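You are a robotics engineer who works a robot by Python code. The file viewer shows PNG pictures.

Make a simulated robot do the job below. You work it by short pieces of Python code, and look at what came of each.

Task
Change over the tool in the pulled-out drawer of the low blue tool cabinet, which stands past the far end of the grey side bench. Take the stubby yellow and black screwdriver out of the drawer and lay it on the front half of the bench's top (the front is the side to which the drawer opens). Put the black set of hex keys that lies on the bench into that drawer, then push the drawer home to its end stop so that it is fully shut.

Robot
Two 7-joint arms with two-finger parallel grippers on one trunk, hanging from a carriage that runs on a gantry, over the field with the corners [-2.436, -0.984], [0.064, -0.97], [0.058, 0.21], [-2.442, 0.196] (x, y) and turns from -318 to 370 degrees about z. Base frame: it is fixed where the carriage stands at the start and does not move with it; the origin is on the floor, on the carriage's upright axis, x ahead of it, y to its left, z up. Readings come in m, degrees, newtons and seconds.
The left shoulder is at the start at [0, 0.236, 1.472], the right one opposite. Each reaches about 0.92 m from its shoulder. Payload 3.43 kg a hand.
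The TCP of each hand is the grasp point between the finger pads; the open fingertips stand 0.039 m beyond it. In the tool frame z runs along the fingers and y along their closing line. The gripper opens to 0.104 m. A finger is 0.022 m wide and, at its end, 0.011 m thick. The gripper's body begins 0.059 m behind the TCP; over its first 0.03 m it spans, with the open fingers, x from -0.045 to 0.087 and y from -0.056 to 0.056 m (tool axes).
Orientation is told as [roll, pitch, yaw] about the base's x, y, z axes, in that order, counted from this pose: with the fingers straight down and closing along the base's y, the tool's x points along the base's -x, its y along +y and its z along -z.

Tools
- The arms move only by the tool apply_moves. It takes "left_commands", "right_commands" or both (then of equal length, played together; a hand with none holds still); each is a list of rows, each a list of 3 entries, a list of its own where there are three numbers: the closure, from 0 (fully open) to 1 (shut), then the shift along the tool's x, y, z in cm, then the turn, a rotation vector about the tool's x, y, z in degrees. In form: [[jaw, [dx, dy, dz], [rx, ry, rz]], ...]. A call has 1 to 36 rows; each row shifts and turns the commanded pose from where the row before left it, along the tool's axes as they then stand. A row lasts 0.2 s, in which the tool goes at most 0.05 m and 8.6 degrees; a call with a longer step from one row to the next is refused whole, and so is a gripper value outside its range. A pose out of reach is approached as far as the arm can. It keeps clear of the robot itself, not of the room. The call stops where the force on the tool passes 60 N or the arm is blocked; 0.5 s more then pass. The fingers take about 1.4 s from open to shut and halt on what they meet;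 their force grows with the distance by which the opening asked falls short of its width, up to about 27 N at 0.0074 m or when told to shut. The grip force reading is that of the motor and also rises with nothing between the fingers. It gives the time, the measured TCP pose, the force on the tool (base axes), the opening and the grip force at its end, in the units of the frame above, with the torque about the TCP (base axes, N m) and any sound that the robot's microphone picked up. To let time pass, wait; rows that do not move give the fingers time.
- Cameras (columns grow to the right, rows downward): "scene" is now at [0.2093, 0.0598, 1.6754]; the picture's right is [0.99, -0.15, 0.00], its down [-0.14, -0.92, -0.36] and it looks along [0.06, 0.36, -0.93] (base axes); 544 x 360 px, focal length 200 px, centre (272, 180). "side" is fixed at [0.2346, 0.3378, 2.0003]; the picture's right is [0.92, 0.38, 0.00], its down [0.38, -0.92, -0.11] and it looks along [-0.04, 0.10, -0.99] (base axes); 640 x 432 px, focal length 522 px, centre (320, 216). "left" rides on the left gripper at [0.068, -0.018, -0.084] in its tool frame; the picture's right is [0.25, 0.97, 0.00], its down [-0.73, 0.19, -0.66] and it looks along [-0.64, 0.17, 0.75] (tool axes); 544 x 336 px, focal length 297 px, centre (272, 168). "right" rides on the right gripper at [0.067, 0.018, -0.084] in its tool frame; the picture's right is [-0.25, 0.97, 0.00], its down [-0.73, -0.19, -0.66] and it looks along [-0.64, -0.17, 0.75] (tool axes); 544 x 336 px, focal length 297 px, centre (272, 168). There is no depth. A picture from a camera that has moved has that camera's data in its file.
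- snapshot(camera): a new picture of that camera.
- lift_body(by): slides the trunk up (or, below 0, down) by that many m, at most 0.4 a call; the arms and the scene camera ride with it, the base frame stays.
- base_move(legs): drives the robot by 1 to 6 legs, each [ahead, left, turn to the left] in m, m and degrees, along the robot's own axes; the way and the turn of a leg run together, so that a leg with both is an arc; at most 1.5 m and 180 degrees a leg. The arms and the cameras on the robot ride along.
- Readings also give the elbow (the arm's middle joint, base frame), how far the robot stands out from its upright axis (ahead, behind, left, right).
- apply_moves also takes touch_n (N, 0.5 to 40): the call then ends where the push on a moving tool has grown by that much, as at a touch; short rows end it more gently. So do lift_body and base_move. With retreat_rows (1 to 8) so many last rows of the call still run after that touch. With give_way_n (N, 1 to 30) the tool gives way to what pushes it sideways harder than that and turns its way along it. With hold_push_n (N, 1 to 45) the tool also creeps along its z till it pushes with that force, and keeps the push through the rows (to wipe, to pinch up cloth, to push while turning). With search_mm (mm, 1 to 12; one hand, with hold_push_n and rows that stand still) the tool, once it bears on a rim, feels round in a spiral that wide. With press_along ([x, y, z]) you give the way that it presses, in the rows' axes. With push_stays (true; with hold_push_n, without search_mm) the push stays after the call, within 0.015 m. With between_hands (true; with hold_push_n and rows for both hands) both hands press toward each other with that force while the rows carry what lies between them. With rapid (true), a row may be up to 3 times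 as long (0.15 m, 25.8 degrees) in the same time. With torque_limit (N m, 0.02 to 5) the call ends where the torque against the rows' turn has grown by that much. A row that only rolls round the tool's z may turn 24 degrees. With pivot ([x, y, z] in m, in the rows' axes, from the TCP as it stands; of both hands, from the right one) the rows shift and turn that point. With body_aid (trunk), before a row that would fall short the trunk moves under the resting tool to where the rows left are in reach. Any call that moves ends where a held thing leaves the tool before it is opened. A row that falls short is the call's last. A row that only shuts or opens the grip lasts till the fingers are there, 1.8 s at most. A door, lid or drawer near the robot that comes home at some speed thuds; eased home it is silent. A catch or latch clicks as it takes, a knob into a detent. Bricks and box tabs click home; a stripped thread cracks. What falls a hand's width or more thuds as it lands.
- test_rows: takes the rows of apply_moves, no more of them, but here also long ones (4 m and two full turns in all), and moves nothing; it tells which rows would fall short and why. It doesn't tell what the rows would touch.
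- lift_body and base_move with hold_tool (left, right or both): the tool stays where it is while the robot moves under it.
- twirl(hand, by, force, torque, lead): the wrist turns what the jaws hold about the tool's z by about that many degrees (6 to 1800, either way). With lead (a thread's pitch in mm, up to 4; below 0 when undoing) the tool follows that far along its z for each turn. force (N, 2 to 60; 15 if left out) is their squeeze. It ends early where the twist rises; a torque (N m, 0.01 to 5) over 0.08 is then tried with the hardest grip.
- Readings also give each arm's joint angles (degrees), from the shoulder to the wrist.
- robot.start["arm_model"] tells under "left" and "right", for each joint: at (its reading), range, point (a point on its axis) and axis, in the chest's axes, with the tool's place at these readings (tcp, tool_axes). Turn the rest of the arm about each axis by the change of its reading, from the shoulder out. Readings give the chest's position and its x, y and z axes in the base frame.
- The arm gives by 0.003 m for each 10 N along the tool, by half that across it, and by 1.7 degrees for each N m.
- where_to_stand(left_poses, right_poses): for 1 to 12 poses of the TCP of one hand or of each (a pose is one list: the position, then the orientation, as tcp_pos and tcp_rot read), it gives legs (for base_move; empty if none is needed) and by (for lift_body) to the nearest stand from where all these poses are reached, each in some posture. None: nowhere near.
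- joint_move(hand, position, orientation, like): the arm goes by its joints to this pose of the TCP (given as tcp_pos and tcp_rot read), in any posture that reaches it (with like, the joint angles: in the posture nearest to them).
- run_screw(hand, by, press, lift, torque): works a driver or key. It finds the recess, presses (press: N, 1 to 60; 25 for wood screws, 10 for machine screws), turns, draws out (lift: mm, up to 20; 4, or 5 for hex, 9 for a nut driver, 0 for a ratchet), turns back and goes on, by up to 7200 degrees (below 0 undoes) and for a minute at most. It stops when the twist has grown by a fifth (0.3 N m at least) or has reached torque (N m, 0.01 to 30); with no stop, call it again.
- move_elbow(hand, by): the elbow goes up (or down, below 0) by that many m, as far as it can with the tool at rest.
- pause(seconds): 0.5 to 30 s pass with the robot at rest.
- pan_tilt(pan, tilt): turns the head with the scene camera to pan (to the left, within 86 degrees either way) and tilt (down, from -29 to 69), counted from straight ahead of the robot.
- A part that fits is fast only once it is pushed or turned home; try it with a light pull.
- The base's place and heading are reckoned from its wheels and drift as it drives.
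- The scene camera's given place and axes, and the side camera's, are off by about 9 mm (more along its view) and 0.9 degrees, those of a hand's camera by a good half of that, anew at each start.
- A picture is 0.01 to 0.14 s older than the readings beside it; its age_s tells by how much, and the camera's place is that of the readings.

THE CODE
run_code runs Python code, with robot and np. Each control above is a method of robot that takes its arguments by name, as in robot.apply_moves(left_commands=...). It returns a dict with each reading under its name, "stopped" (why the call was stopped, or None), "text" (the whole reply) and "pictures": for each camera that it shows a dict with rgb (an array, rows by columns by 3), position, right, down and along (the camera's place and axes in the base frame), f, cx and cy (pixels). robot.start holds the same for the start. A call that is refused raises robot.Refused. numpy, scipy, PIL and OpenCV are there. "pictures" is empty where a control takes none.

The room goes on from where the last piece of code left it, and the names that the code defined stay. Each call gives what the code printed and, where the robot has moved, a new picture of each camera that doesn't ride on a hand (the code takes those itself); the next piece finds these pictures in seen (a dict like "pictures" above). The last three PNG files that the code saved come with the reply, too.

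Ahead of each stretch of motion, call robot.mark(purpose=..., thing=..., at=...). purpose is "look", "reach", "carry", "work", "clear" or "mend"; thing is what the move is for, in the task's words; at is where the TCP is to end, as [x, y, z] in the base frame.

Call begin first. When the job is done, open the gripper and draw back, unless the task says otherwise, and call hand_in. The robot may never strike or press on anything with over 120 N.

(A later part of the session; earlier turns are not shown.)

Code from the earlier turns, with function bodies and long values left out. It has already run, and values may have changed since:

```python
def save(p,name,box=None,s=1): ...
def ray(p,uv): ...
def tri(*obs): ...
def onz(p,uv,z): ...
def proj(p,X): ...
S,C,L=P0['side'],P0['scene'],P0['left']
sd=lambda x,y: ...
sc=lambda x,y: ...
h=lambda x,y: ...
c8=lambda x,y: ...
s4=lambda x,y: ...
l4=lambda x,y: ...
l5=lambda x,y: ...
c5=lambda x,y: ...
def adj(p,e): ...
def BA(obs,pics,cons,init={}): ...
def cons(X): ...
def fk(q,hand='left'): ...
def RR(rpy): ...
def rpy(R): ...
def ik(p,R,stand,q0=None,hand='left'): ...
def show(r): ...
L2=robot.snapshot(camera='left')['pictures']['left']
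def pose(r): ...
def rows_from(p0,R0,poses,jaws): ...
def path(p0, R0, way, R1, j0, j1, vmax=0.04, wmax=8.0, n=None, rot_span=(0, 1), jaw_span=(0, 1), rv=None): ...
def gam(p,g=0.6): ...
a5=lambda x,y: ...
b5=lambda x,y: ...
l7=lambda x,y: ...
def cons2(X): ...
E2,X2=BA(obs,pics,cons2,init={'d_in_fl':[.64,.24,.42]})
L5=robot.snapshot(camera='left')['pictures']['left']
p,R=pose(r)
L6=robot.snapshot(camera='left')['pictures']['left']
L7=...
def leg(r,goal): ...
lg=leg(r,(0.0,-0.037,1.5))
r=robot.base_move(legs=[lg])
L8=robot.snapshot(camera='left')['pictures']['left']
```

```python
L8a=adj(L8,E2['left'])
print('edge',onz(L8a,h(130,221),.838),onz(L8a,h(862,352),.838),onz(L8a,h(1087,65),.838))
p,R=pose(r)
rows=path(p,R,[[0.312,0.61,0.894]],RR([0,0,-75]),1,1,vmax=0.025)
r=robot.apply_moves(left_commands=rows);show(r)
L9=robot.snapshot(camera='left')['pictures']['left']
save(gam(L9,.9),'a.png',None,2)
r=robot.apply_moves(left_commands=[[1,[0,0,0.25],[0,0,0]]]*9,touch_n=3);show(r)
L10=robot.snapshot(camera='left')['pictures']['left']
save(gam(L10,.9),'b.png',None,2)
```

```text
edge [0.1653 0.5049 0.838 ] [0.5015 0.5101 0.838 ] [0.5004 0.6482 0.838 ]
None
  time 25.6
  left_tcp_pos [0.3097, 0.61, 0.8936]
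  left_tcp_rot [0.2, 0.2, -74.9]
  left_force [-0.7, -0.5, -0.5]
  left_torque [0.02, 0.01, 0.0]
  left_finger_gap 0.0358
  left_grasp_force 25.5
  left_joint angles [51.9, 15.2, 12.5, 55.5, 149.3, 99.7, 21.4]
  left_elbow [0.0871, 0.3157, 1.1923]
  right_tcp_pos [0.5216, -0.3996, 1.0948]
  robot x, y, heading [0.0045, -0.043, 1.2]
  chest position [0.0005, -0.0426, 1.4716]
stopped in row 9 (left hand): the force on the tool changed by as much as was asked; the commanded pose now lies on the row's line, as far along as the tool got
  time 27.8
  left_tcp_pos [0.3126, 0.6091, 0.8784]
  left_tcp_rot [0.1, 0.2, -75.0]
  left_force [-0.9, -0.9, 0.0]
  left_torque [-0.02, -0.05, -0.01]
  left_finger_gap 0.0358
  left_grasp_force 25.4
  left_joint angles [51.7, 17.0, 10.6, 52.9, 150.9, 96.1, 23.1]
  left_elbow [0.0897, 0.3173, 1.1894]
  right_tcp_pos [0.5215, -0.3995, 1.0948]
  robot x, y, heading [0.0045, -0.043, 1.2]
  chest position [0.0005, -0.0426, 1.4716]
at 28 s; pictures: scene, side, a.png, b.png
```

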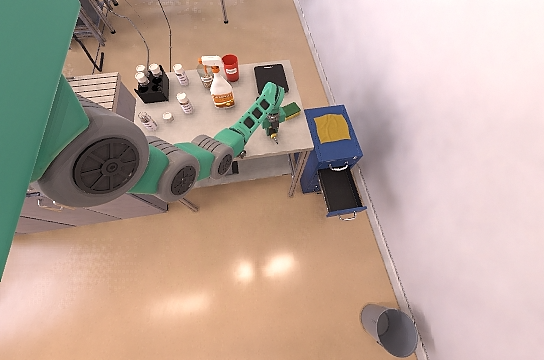

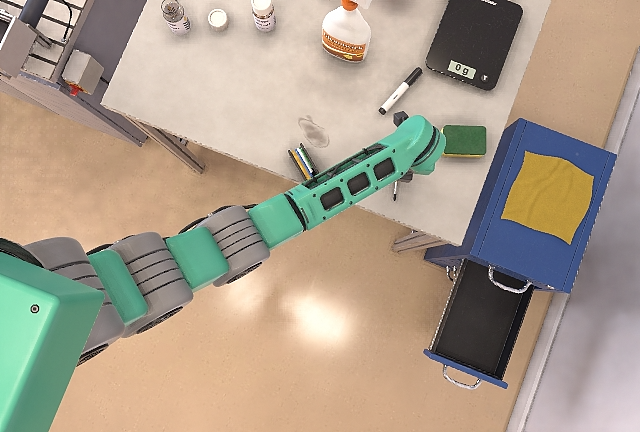

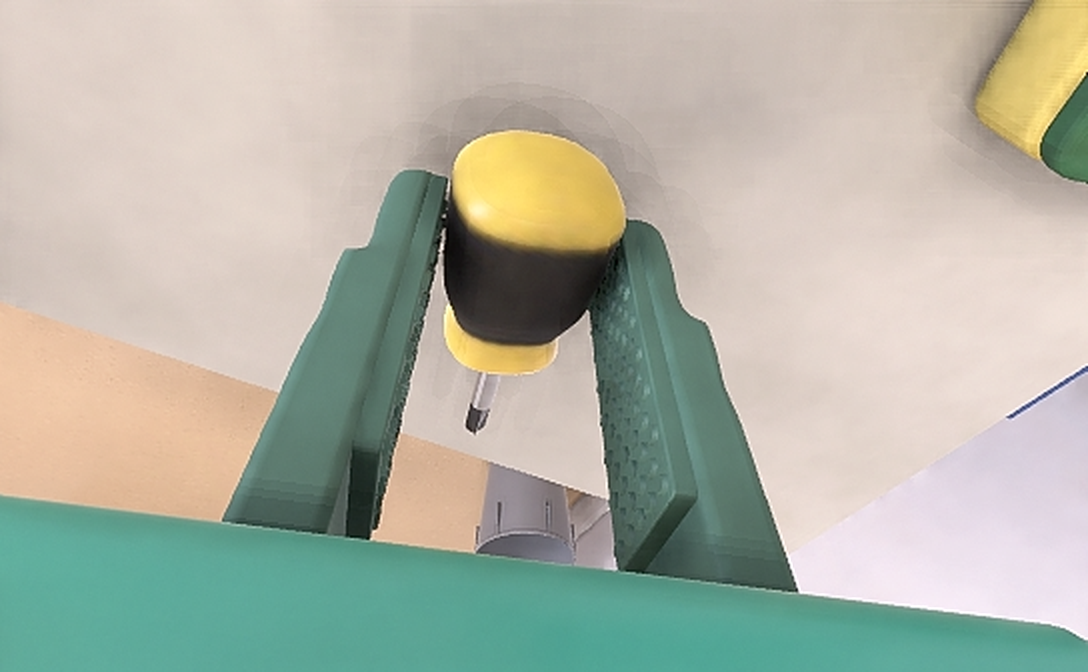

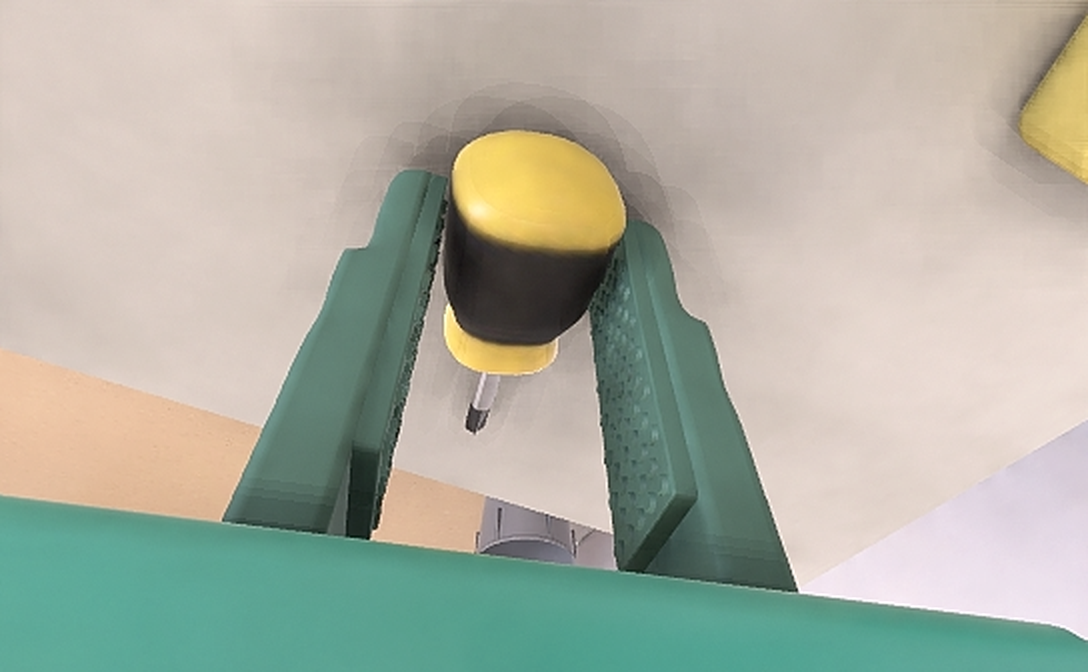

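```python
Sa=adj(S,E2['side'])
hx=[onz(Sa,(250+q[0]/8,110+q[1]/8),.86) for q in [(312,325),(408,268),(493,645),(594,590)]]
print(hx,np.mean(hx,0))
print('near end',tri((Sa,(250+594/8,110+590/8)),(L8a,h(100,232))),tri((Sa,(250+493/8,110+645/8)),(L8a,h(64,275))))
robot.mark(purpose='clear',thing='stubby yellow and black screwdriver',at=[0.312,0.609,0.94])
r=robot.apply_moves(left_commands=[[0.33,[0,0,0],[0,0,0]]]);show(r)
L11=robot.snapshot(camera='left')['pictures']['left']
save(gam(L11,.9),'a.png',None,2)
p,R=pose(r)
rows=path(p,R,[p+[-0.002,0,0.045],[0.25,0.585,0.965],[0.119,0.536,0.955]],RR([0,0,-38]),0.33,0.3,vmax=0.035,rot_span=(0.2,1))
print(len(rows),robot.test_rows(left_commands=rows+[[0.3,[0,0,8],[0,0,0]]])['text'])
```

```text
[array([0.0698, 0.5501, 0.86  ]), array([0.0882, 0.5752, 0.86  ]), array([0.1506, 0.4865, 0.86  ]), array([0.1704, 0.5113, 0.86  ])] [0.11975  0.530775 0.86    ]
near end (array([0.1688, 0.5124, 0.8599]), array([0.0019, 0.0019])) (array([0.1494, 0.4875, 0.8591]), array([0.0014, 0.0014]))
None
  time 28.8
  left_tcp_pos [0.3126, 0.6091, 0.8784]
  left_tcp_rot [0.1, 0.2, -75.0]
  left_force [-0.6, -0.1, 0.3]
  left_torque [0.04, 0.02, 0.0]
  left_finger_gap 0.0696
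  left_grasp_force 0.1
  left_joint angles [51.7, 17.0, 10.6, 52.9, 150.9, 96.1, 23.1]
  left_elbow [0.0897, 0.3173, 1.1894]
  right_tcp_pos [0.5216, -0.3996, 1.0948]
  robot x, y, heading [0.0045, -0.043, 1.2]
  chest position [0.0005, -0.0426, 1.4716]
11 every row is in reach
at 29 s; pictures: scene, side, a.png
```

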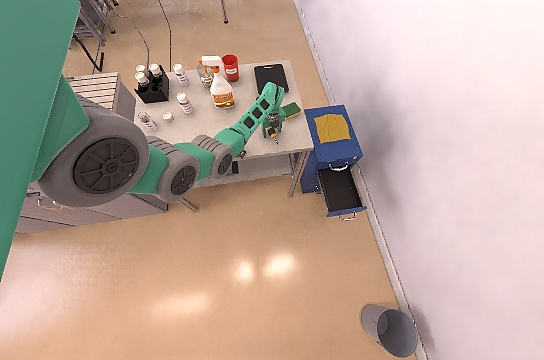

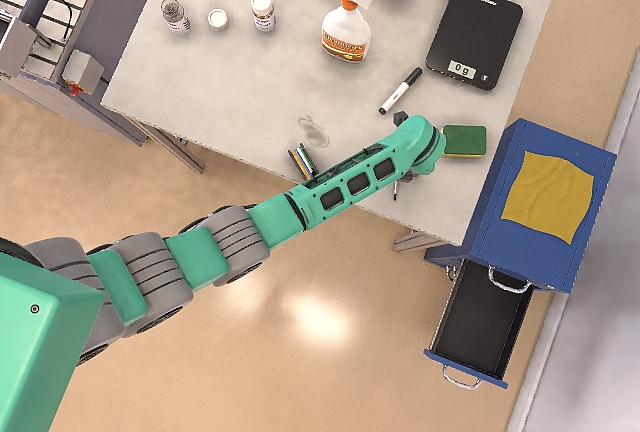

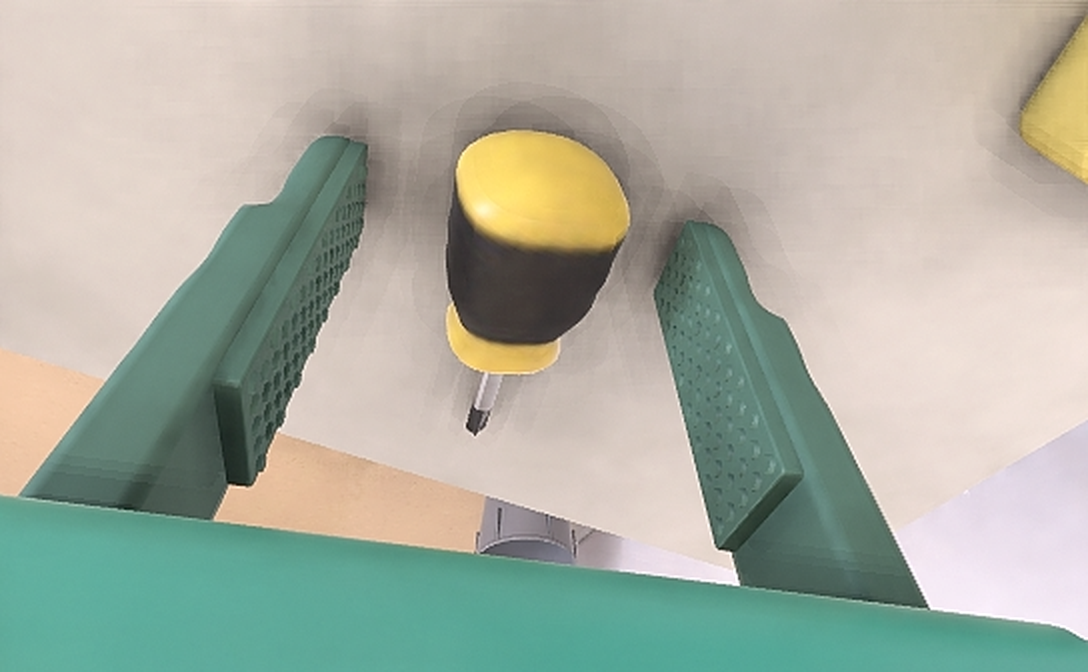

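```python
robot.mark(purpose='reach',thing='black set of hex keys',at=[0.119,0.533,0.878])
rows=path(p,R,[p+[-0.002,0,0.045],[0.25,0.585,0.965],[0.118,0.534,0.955]],RR([0,0,-38]),0.33,0.3,vmax=0.033,rot_span=(0.2,1))
r=robot.apply_moves(left_commands=rows);show(r)
L12=robot.snapshot(camera='left')['pictures']['left']
save(gam(L12,.8),'a.png',None,2)
```

```text
None
  time 31.7
  left_tcp_pos [0.1176, 0.5335, 0.953]
  left_tcp_rot [0.0, 0.0, -38.2]
  left_force [0.2, -0.3, 0.6]
  left_torque [0.02, -0.02, -0.02]
  left_finger_gap 0.0725
  left_grasp_force 0.1
  left_joint angles [69.2, -22.4, 24.9, 94.1, 139.5, 119.1, 31.0]
  left_elbow [-0.0094, 0.177, 1.16]
  right_tcp_pos [0.5215, -0.3996, 1.0948]
  robot x, y, heading [0.0045, -0.043, 1.2]
  chest position [0.0005, -0.0426, 1.4716]
at 32 s; pictures: scene, side, a.png
```

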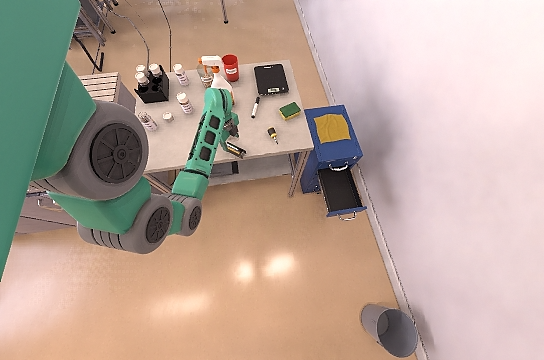

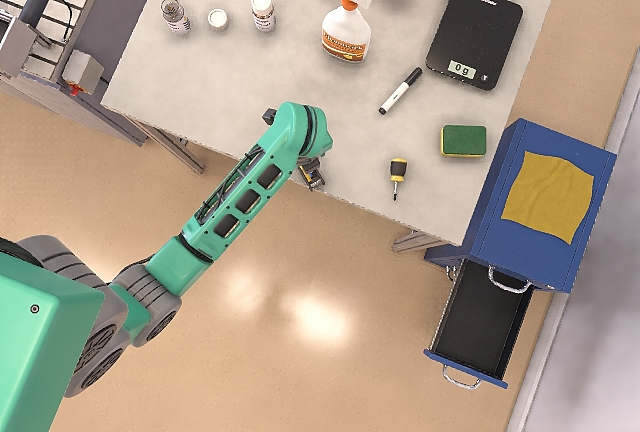

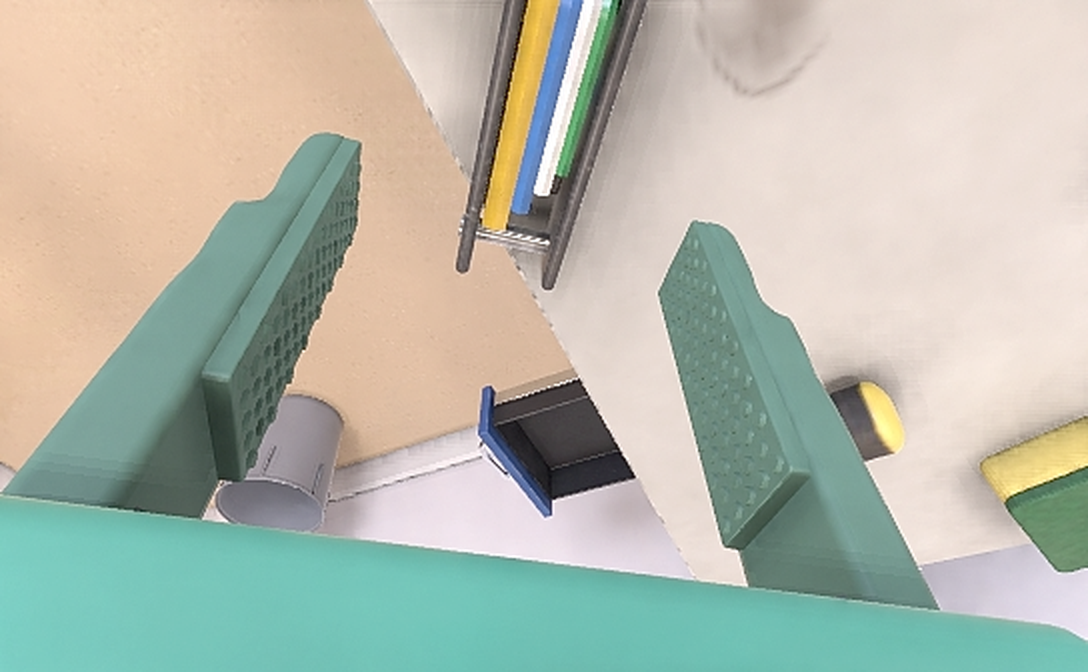

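```python
L12a=adj(L12,E2['left']);p,R=pose(r)
print(tri((L12a,h(548,287)),(L8a,h(100,236))),tri((L12a,h(462,270)),(L8a,h(64,273))))
for uv in [(462,271),(514,0),(548,288),(633,0)]:
    q=onz(L12a,h(*uv),.861);print(q,(R.T@(q-p)).round(4))
print('edge',onz(L12a,h(369,0),.835),onz(L12a,h(697,580),.835))
```

```text
(array([0.1701, 0.5168, 0.8648]), array([0.0013, 0.0013])) (array([0.1515, 0.4927, 0.8632]), array([0., 0.]))
[0.1531 0.4916 0.861 ] [-0.0538 -0.011   0.092 ]
[0.0827 0.5453 0.861 ] [ 0.0347 -0.0123  0.092 ]
[0.1722 0.5168 0.861 ] [-0.0532  0.0206  0.092 ]
[0.0951 0.574  0.861 ] [0.0427 0.0179 0.092 ]
edge [0.0696 0.5021 0.835 ] [0.4613 0.5066 0.835 ]
at 32 s; pictures: none, as the robot has not moved
```

```python
rows=path(p,R,[[0.1195,0.5365,0.879]],RR([0,0,-37.2]),0.3,0.36,vmax=0.022)
r=robot.apply_moves(left_commands=rows);show(r)
L13=robot.snapshot(camera='left')['pictures']['left']
save(gam(L13,.8),'a.png',None,2)
```

```text
None
  time 33.2
  left_tcp_pos [0.1195, 0.5384, 0.8824]
  left_tcp_rot [-0.1, 0.0, -37.1]
  left_force [-1.1, 0.8, -0.1]
  left_torque [0.03, -0.01, 0.03]
  left_finger_gap 0.0667
  left_grasp_force 0.1
  left_joint angles [69.1, -17.0, 18.1, 85.5, 146.9, 105.0, 39.6]
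  left_elbow [-0.0049, 0.187, 1.1546]
  right_tcp_pos [0.5216, -0.3995, 1.0948]
  robot x, y, heading [0.0045, -0.043, 1.2]
  chest position [0.0005, -0.0426, 1.4716]
at 33 s; pictures: scene, side, a.png
```

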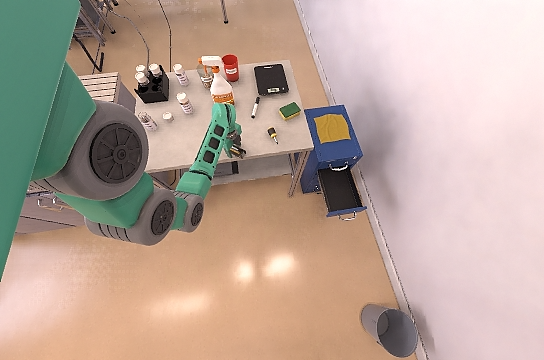

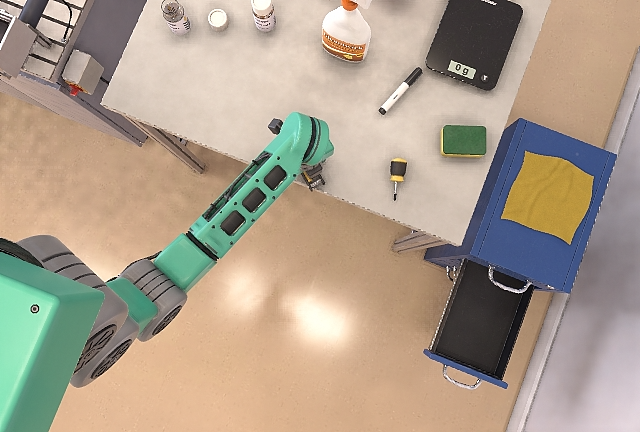

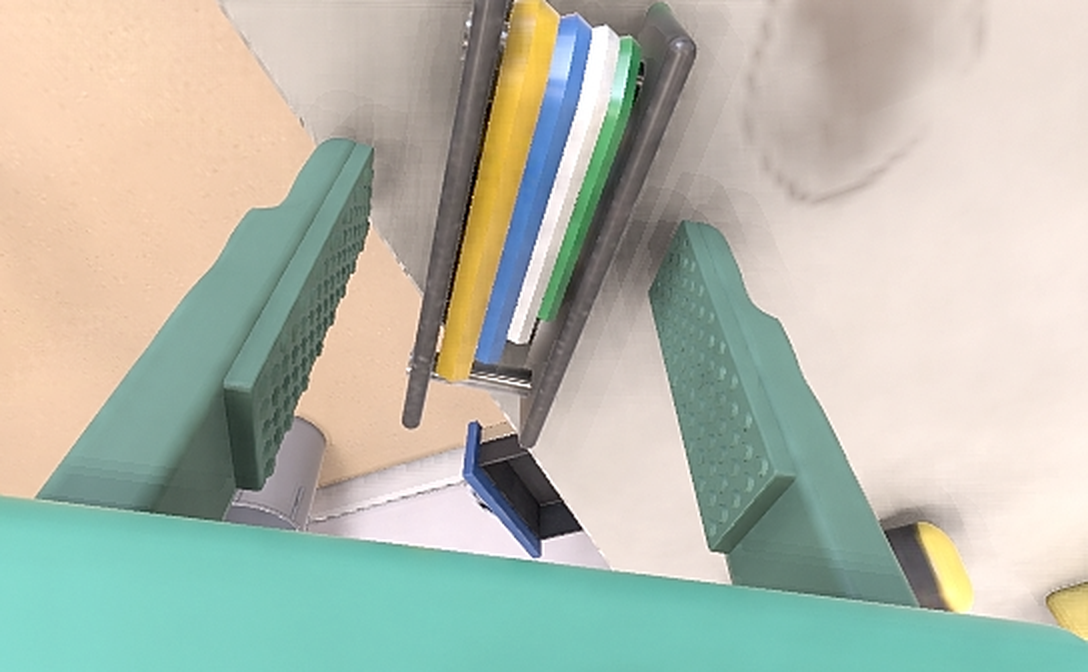

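```python
L13a=adj(L13,E2['left']);p,R=pose(r)
print(tri((L12a,h(548,287)),(L13a,h(528,444))),tri((L12a,h(462,270)),(L13a,h(411,425))))
for uv in [(411,425),(492,0),(528,444),(682,45)]:
    q=onz(L13a,h(*uv),.863);print(q,(R.T@(q-p)).round(4))
r=robot.apply_moves(left_commands=[[1,[0,0,0],[0,0,0]]]);show(r)
L14=robot.snapshot(camera='left')['pictures']['left']
save(gam(L14,.8),'a.png',None,2)
```

```text
(array([0.1692, 0.5173, 0.8644]), array([0.0008, 0.0008])) (array([0.1496, 0.4932, 0.8656]), array([0.0008, 0.0008]))
[0.1515 0.4906 0.863 ] [-0.0544 -0.0188  0.0194]
[0.0703 0.5528 0.863 ] [ 0.0479 -0.0182  0.0194]
[0.1704 0.5159 0.863 ] [-0.0542  0.0128  0.0194]
[0.0877 0.5783 0.863 ] [0.0494 0.0127 0.0194]
None
  time 34.6
  left_tcp_pos [0.1196, 0.538, 0.882]
  left_tcp_rot [0.0, 0.0, -37.1]
  left_force [-0.8, 0.7, 0.4]
  left_torque [0.05, -0.06, 0.02]
  left_finger_gap 0.0363
  left_grasp_force 27.1
  left_joint angles [69.0, -17.1, 18.0, 85.5, 146.9, 104.8, 39.7]
  left_elbow [-0.0058, 0.1863, 1.1577]
  right_tcp_pos [0.5216, -0.3996, 1.0948]
  robot x, y, heading [0.0045, -0.043, 1.2]
  chest position [0.0005, -0.0426, 1.4716]
at 35 s; pictures: scene, side, a.png
```

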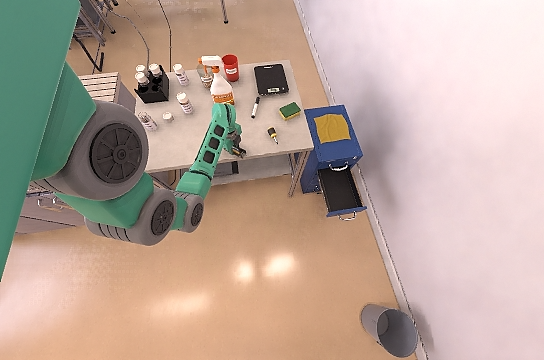

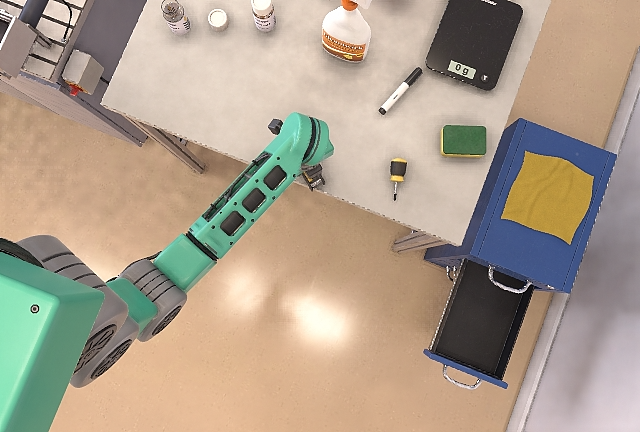

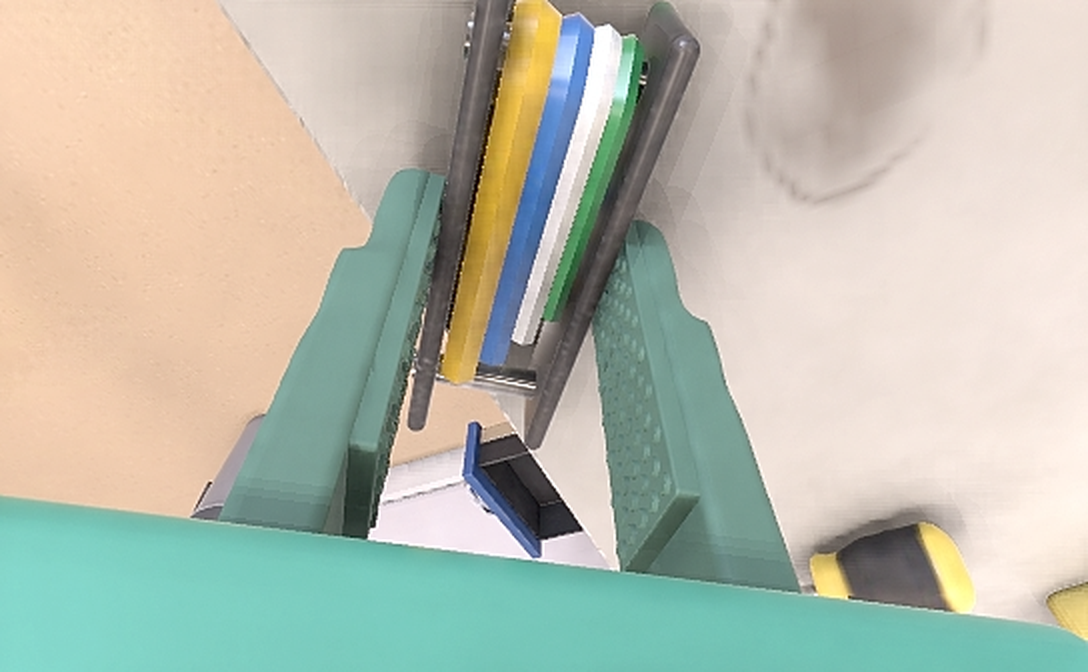

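```python
def Rpush(t,a):
    t,a=np.radians(t),np.radians(a)
    z=np.array([np.sin(a)*np.sin(t),np.cos(a)*np.sin(t),-np.cos(t)]);x=np.array([np.sin(a)*np.cos(t),np.cos(a)*np.cos(t),np.sin(t)])
    return np.array([x,np.cross(z,x),z]).T
for st in [(0.055,0.07,1.072,-55),(0.055,0.05,1.072,-60)]:
    q0=r['left_joint angles']
    q,e,pts=ik((.727,.34,.46),RR([0,0,-93]),st,q0);print(st,q,e,pts[3],pts[5])
    for t,a in [(60,25),(60,15),(70,20)]:
        Rp=Rpush(t,a);qq=q
        for y in (.14,.32,.47):
            qq,e,pts=ik(np.array([.727,y,.455])-.039*Rp[:,2],Rp,st,qq);print('   ',t,a,y,qq,e,pts[3],pts[5])
print(rpy(Rpush(60,20)))
```

```text
(0.055, 0.07, 1.072, -55) [ 70.7  13.3   9.3  57.  151.3  95.3  42.5] 0.0 [0.377 0.242 0.78 ] [0.727 0.34  0.675]
    60 25 0.14 [2.060e+01 2.000e+01 1.000e-01 4.380e+01 8.910e+01 1.021e+02 8.540e+01] 0.0 [0.369 0.123 0.781] [ 0.634 -0.059  0.582]
    60 25 0.32 [42.7  1.7  3.8 63.3 91.8 81.7 79.7] 0.0 [0.304 0.193 0.753] [0.634 0.121 0.582]
    60 25 0.47 [64.7  1.   3.7 64.2 96.4 58.7 77.7] 0.0 [0.301 0.214 0.752] [0.634 0.271 0.582]
    60 15 0.14 [ 21.7  38.8  -8.5  25.3  91.5 104.9  95.2] 0.0 [0.428 0.087 0.825] [ 0.67  -0.072  0.582]
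    60 15 0.32 [42.  11.8 -1.  56.5 90.  92.2 81.6] 0.0 [0.346 0.183 0.762] [0.67  0.108 0.582]
    60 15 0.47 [62.1 10.1 -1.  58.7 93.2 71.3 80.4] 0.0 [0.338 0.217 0.759] [0.67  0.258 0.582]
    70 20 0.14 [ 19.1  42.8 -13.1  18.8  83.4 103.  101.7] 10.5 [0.428 0.075 0.832] [ 0.637 -0.076  0.554]
    70 20 0.32 [ 39.2  56.9 -26.    2.   72.2  88.1 119.1] 11.7 [0.489 0.137 0.864] [0.656 0.09  0.528]
    70 20 0.47 [ 59.8  55.9 -26.    2.   58.9  76.  124.8] 17.5 [0.494 0.226 0.86 ] [0.661 0.24  0.52 ]
(0.055, 0.05, 1.072, -60) [ 80.2  13.5   9.3  56.6 151.3  95.1  38.1] 0.0 [0.386 0.215 0.78 ] [0.727 0.34  0.675]
    60 25 0.14 [ 28.8  11.4   2.6  52.6  88.9 100.5  82.3] 0.0 [0.351 0.112 0.766] [ 0.634 -0.059  0.582]
    60 25 0.32 [52.9 -2.   4.6 66.6 92.9 76.4 78.9] 0.0 [0.298 0.163 0.751] [0.634 0.121 0.582]
    60 25 0.47 [75.4  0.3  4.1 64.5 98.  52.8 76.7] 0.0 [0.308 0.181 0.752] [0.634 0.271 0.582]
    60 15 0.14 [ 29.7  22.7  -0.7  40.8  89.  107.5  86.6] 0.0 [0.396 0.088 0.787] [ 0.67  -0.072  0.582]
    60 15 0.32 [51.7  6.1  3.1 58.8 90.7 87.6 80.7] 0.0 [0.339 0.156 0.758] [0.67  0.108 0.582]
    60 15 0.47 [72.4  7.5  2.5 57.8 94.2 65.8 80. ] 0.0 [0.344 0.186 0.759] [0.67  0.258 0.582]
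    70 20 0.14 [ 26.9  32.7  -8.2  27.2  80.1 105.9  96.5] 0.0 [0.417 0.065 0.804] [ 0.646 -0.084  0.542]
    70 20 0.32 [49.5  8.9 -2.2 54.6 78.6 86.2 89.9] 0.0 [0.339 0.153 0.756] [0.646 0.096 0.542]
    70 20 0.47 [71.5  9.3 -2.6 54.5 77.6 62.7 94.7] 0.0 [0.34  0.184 0.756] [0.646 0.246 0.542]
[   0.   60. -110.]
at 35 s; pictures: none, as the robot has not moved
```

```python
robot.mark(purpose='carry',thing='black set of hex keys',at=[0.727,0.34,0.46])
p,R=pose(r)
r=robot.apply_moves(left_commands=path(p,R,[p+[0.002,0,0.04],p+[0.025,0.03,0.11]],R,1,1,vmax=0.028));show(r)
L15=robot.snapshot(camera='left')['pictures']['left']
save(gam(L15,.8),'a.png',None,2)
if r['stopped'] is None and r['left_finger_gap']>0.03:
    lg=leg(r,(0.053,0.07,-55));print(lg)
    r=robot.base_move(legs=[lg]);show(r)
    L16=robot.snapshot(camera='left')['pictures']['left']
    save(gam(L16,.8),'b.png',None,2)
```

```text
None
  time 36.2
  left_tcp_pos [0.1446, 0.5676, 0.9901]
  left_tcp_rot [-0.1, 0.0, -37.1]
  left_force [-0.9, 0.1, -2.4]
  left_torque [0.01, 0.02, 0.02]
  left_finger_gap 0.0363
  left_grasp_force 26.8
  left_joint angles [67.2, -15.7, 28.0, 89.3, 134.6, 127.3, 29.2]
  left_elbow [0.0026, 0.2175, 1.165]
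  right_tcp_pos [0.5217, -0.3994, 1.0949]
  robot x, y, heading [0.0045, -0.043, 1.2]
  chest position [0.0006, -0.0425, 1.4716]
[-0.008197640623429044, 0.12777730934438059, -56.2]
None
  time 39.2
  left_tcp_pos [0.6313, 0.3026, 0.9906]
  left_tcp_rot [-0.2, 0.1, -92.4]
  left_force [0.5, -0.2, -2.4]
  left_torque [0.0, 0.02, -0.01]
  left_finger_gap 0.0363
  left_grasp_force 26.5
  left_joint angles [67.2, -15.8, 28.0, 89.4, 134.7, 127.3, 29.3]
  left_elbow [0.2648, 0.2187, 1.1649]
  right_tcp_pos [0.0537, -0.5603, 1.0936]
  robot x, y, heading [0.0512, 0.0742, -54.0]
  chest position [0.0488, 0.0735, 1.4722]
at 39 s; pictures: scene, side, a.png, b.png
```

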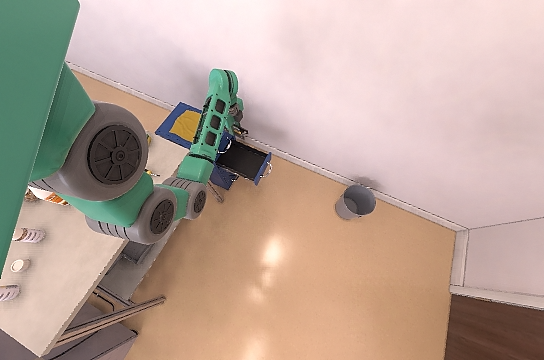

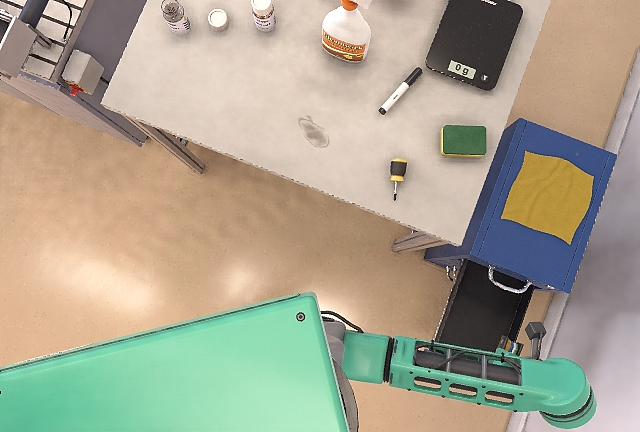

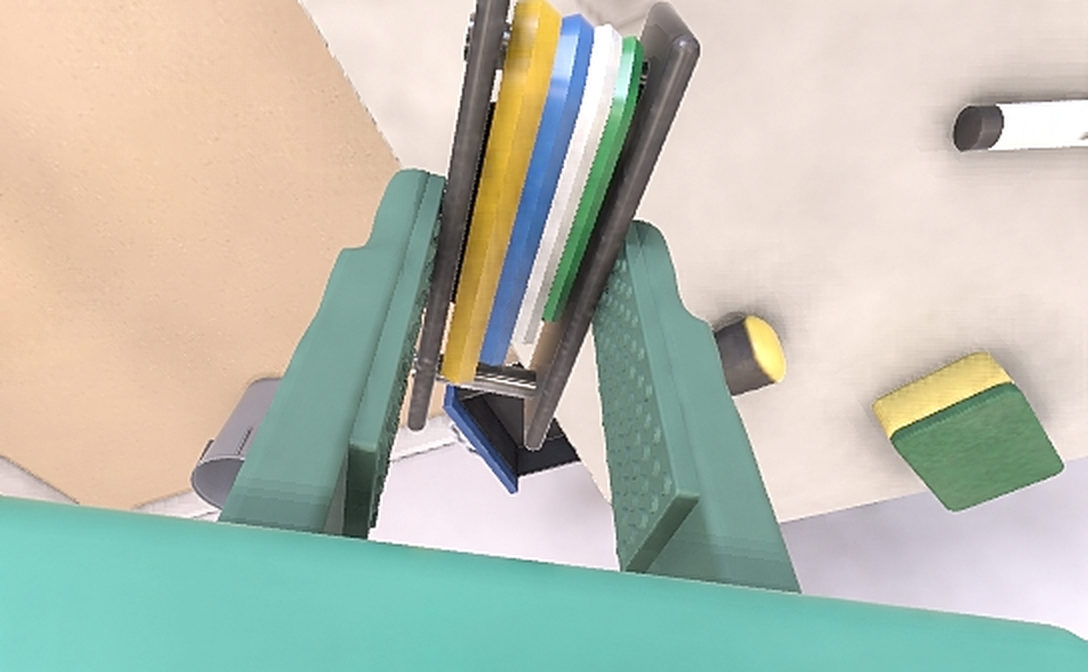

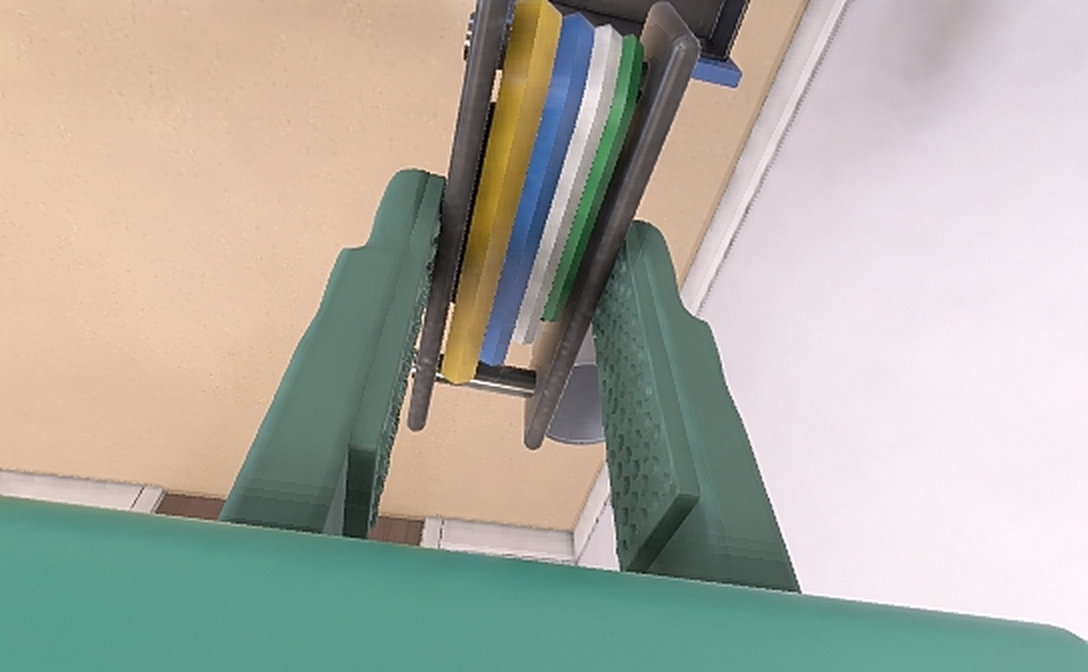

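```python
r=robot.lift_body(by=-0.4);show(r)
L17=robot.snapshot(camera='left')['pictures']['left']
save(gam(L17,.7),'a.png',None,2)
L17a=adj(L17,E2['left'])
for n in ['d_in_fr','d_top_fr','d_top_fl','d_in_fl','pan_tl_f','pan_tr']:print(n,proj(L17a,X2[n])*2)
```

```text
None
  time 44.5
  left_tcp_pos [0.6331, 0.3009, 0.591]
  left_tcp_rot [-0.2, 0.1, -92.4]
  left_force [0.1, 0.1, -2.3]
  left_torque [-0.02, 0.0, -0.03]
  left_finger_gap 0.0363
  left_grasp_force 26.8
  left_joint angles [67.2, -15.5, 27.3, 89.9, 134.6, 127.4, 29.2]
  left_elbow [0.2661, 0.217, 0.7649]
  right_tcp_pos [0.0534, -0.5587, 0.6952]
  robot x, y, heading [0.0513, 0.0742, -54.0]
  chest position [0.0483, 0.0726, 1.073]
d_in_fr [876.79898908 256.76070767]
d_top_fr [936.26572661 331.68359461]
d_top_fl [482.26119599 252.56283797]
d_in_fl [492.96729479 179.69260574]
pan_tl_f [439.24169175 316.023993  ]
pan_tr [970.0346294 387.5669874]
at 45 s; pictures: scene, side, a.png
```

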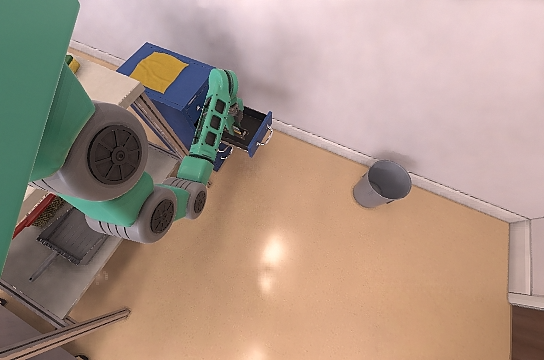

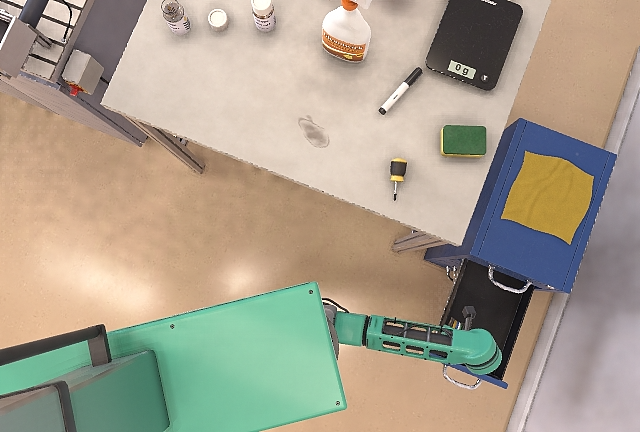

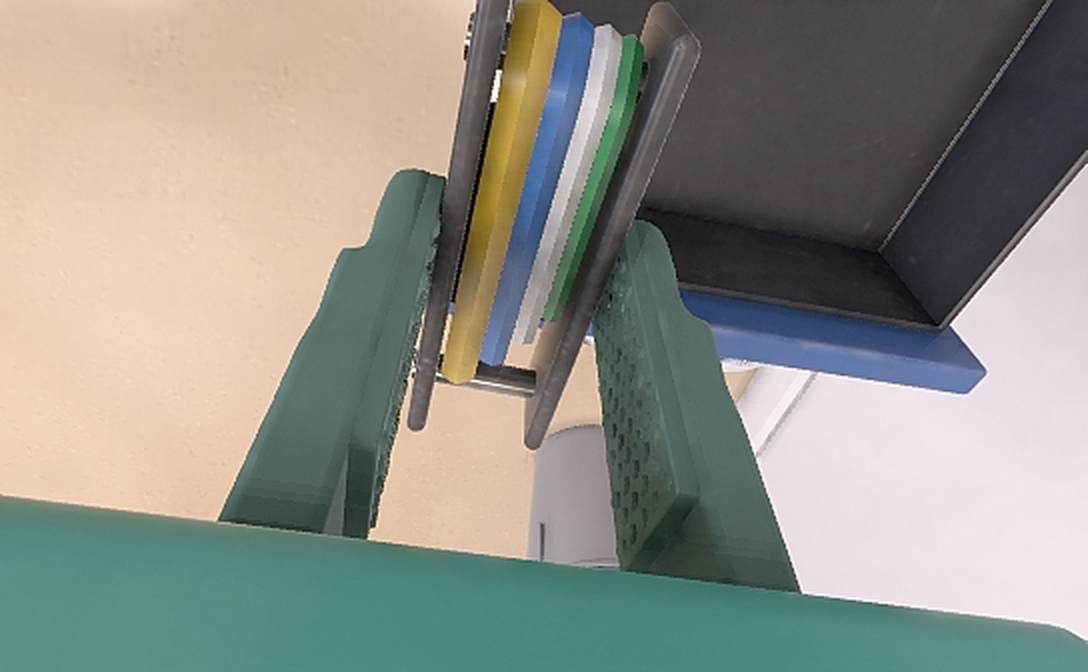

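```python
p,R=pose(r)
rows=path(p,R,[[0.70,0.325,0.565],[0.726,0.336,0.51],[0.727,0.337,0.472]],RR([0,0,-91]),1,1,vmax=0.028)
t=robot.test_rows(left_commands=rows+[[1,[0,0,2],[0,0,0]]])['text'];print(len(rows),t)
if t.startswith('every'):
    r=robot.apply_moves(left_commands=rows);show(r)
    L18=robot.snapshot(camera='left')['pictures']['left']
    save(gam(L18,.7),'a.png',None,2)
    if r['stopped'] is None:
        r=robot.apply_moves(left_commands=[[1,[0,0,0.25],[0,0,0]]]*10,touch_n=4);show(r)
        L19=robot.snapshot(camera='left')['pictures']['left']
        save(gam(L19,.7),'b.png',None,2)
```

```text
8 every row is in reach
None
  time 46.5
  left_tcp_pos [0.7256, 0.3368, 0.4695]
  left_tcp_rot [0.1, -0.2, -90.9]
  left_force [-0.2, 0.6, -2.7]
  left_torque [-0.03, 0.0, 0.0]
  left_finger_gap 0.0363
  left_grasp_force 27.0
  left_joint angles [68.8, 13.2, 10.1, 57.6, 150.7, 97.0, 44.8]
  left_elbow [0.3714, 0.248, 0.7798]
  right_tcp_pos [0.0524, -0.5599, 0.6942]
  robot x, y, heading [0.0513, 0.0742, -54.0]
  chest position [0.0481, 0.0726, 1.073]
stopped in row 6 (left hand): the force on the tool changed by as much as was asked; the commanded pose now lies on the row's line, as far along as the tool got
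  time 48.2
  left_tcp_pos [0.7275, 0.3381, 0.4608]
  left_tcp_rot [0.1, -0.2, -90.9]
  left_force [-0.3, -1.1, -1.6]
  left_torque [0.01, -0.01, 0.01]
  left_finger_gap 0.0363
  left_grasp_force 27.6
  left_joint angles [68.8, 14.6, 9.0, 55.6, 151.6, 94.7, 45.9]
  left_elbow [0.3778, 0.2452, 0.7829]
  right_tcp_pos [0.0523, -0.56, 0.6942]
  robot x, y, heading [0.0513, 0.0742, -54.0]
  chest position [0.0481, 0.0725, 1.0729]
at 48 s; pictures: scene, side, a.png, b.png
```

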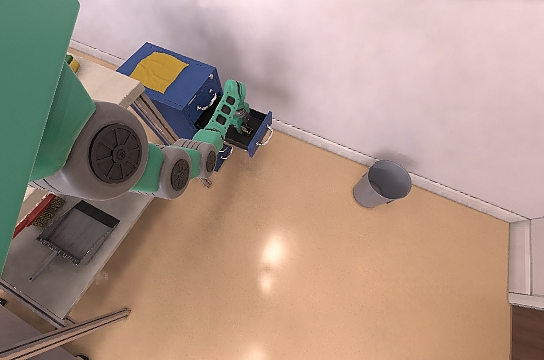

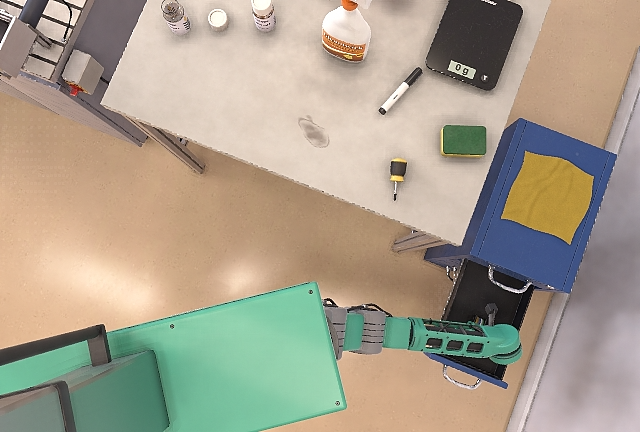

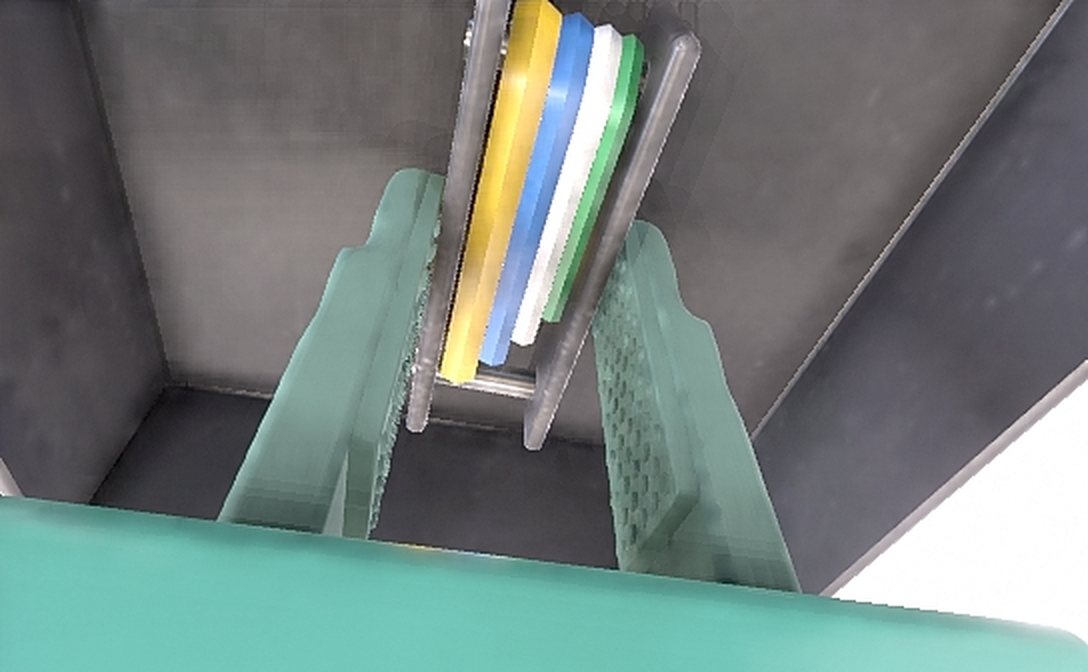

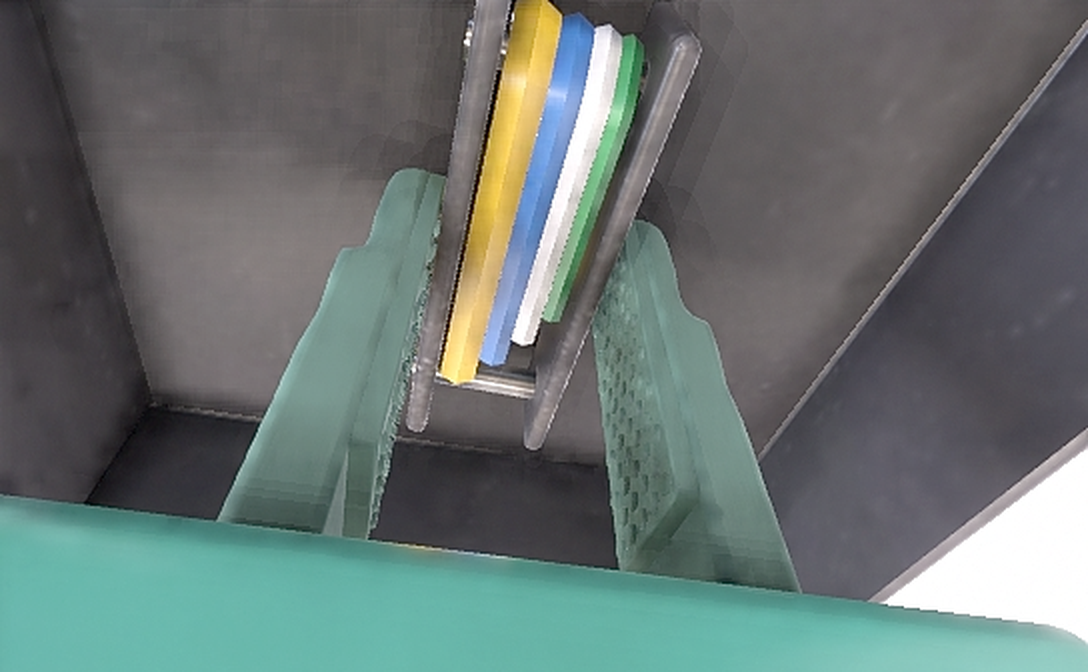

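```python
robot.mark(purpose='clear',thing='black set of hex keys',at=[0.727,0.33,0.55])
r=robot.apply_moves(left_commands=[[0.38,[0,0,0],[0,0,0]]]);show(r)
L20=robot.snapshot(camera='left')['pictures']['left']
save(gam(L20,.7),'a.png',None,2)
save(L2,'b.png',(300,0,420,140),7)
save(L7,'c.png',(230,0,360,70),8)
```

```text
None
  time 49.2
  left_tcp_pos [0.7269, 0.3386, 0.4611]
  left_tcp_rot [0.1, -0.2, -90.9]
  left_force [-0.8, -0.1, -1.0]
  left_torque [-0.02, -0.01, -0.03]
  left_finger_gap 0.0647
  left_grasp_force 0.1
  left_joint angles [68.9, 14.5, 9.0, 55.7, 151.6, 94.7, 45.7]
  left_elbow [0.3739, 0.246, 0.7818]
  right_tcp_pos [0.0527, -0.5599, 0.6941]
  robot x, y, heading [0.0513, 0.0742, -54.0]
  chest position [0.0483, 0.0726, 1.073]
at 49 s; pictures: scene, side, a.png, b.png, c.png
```

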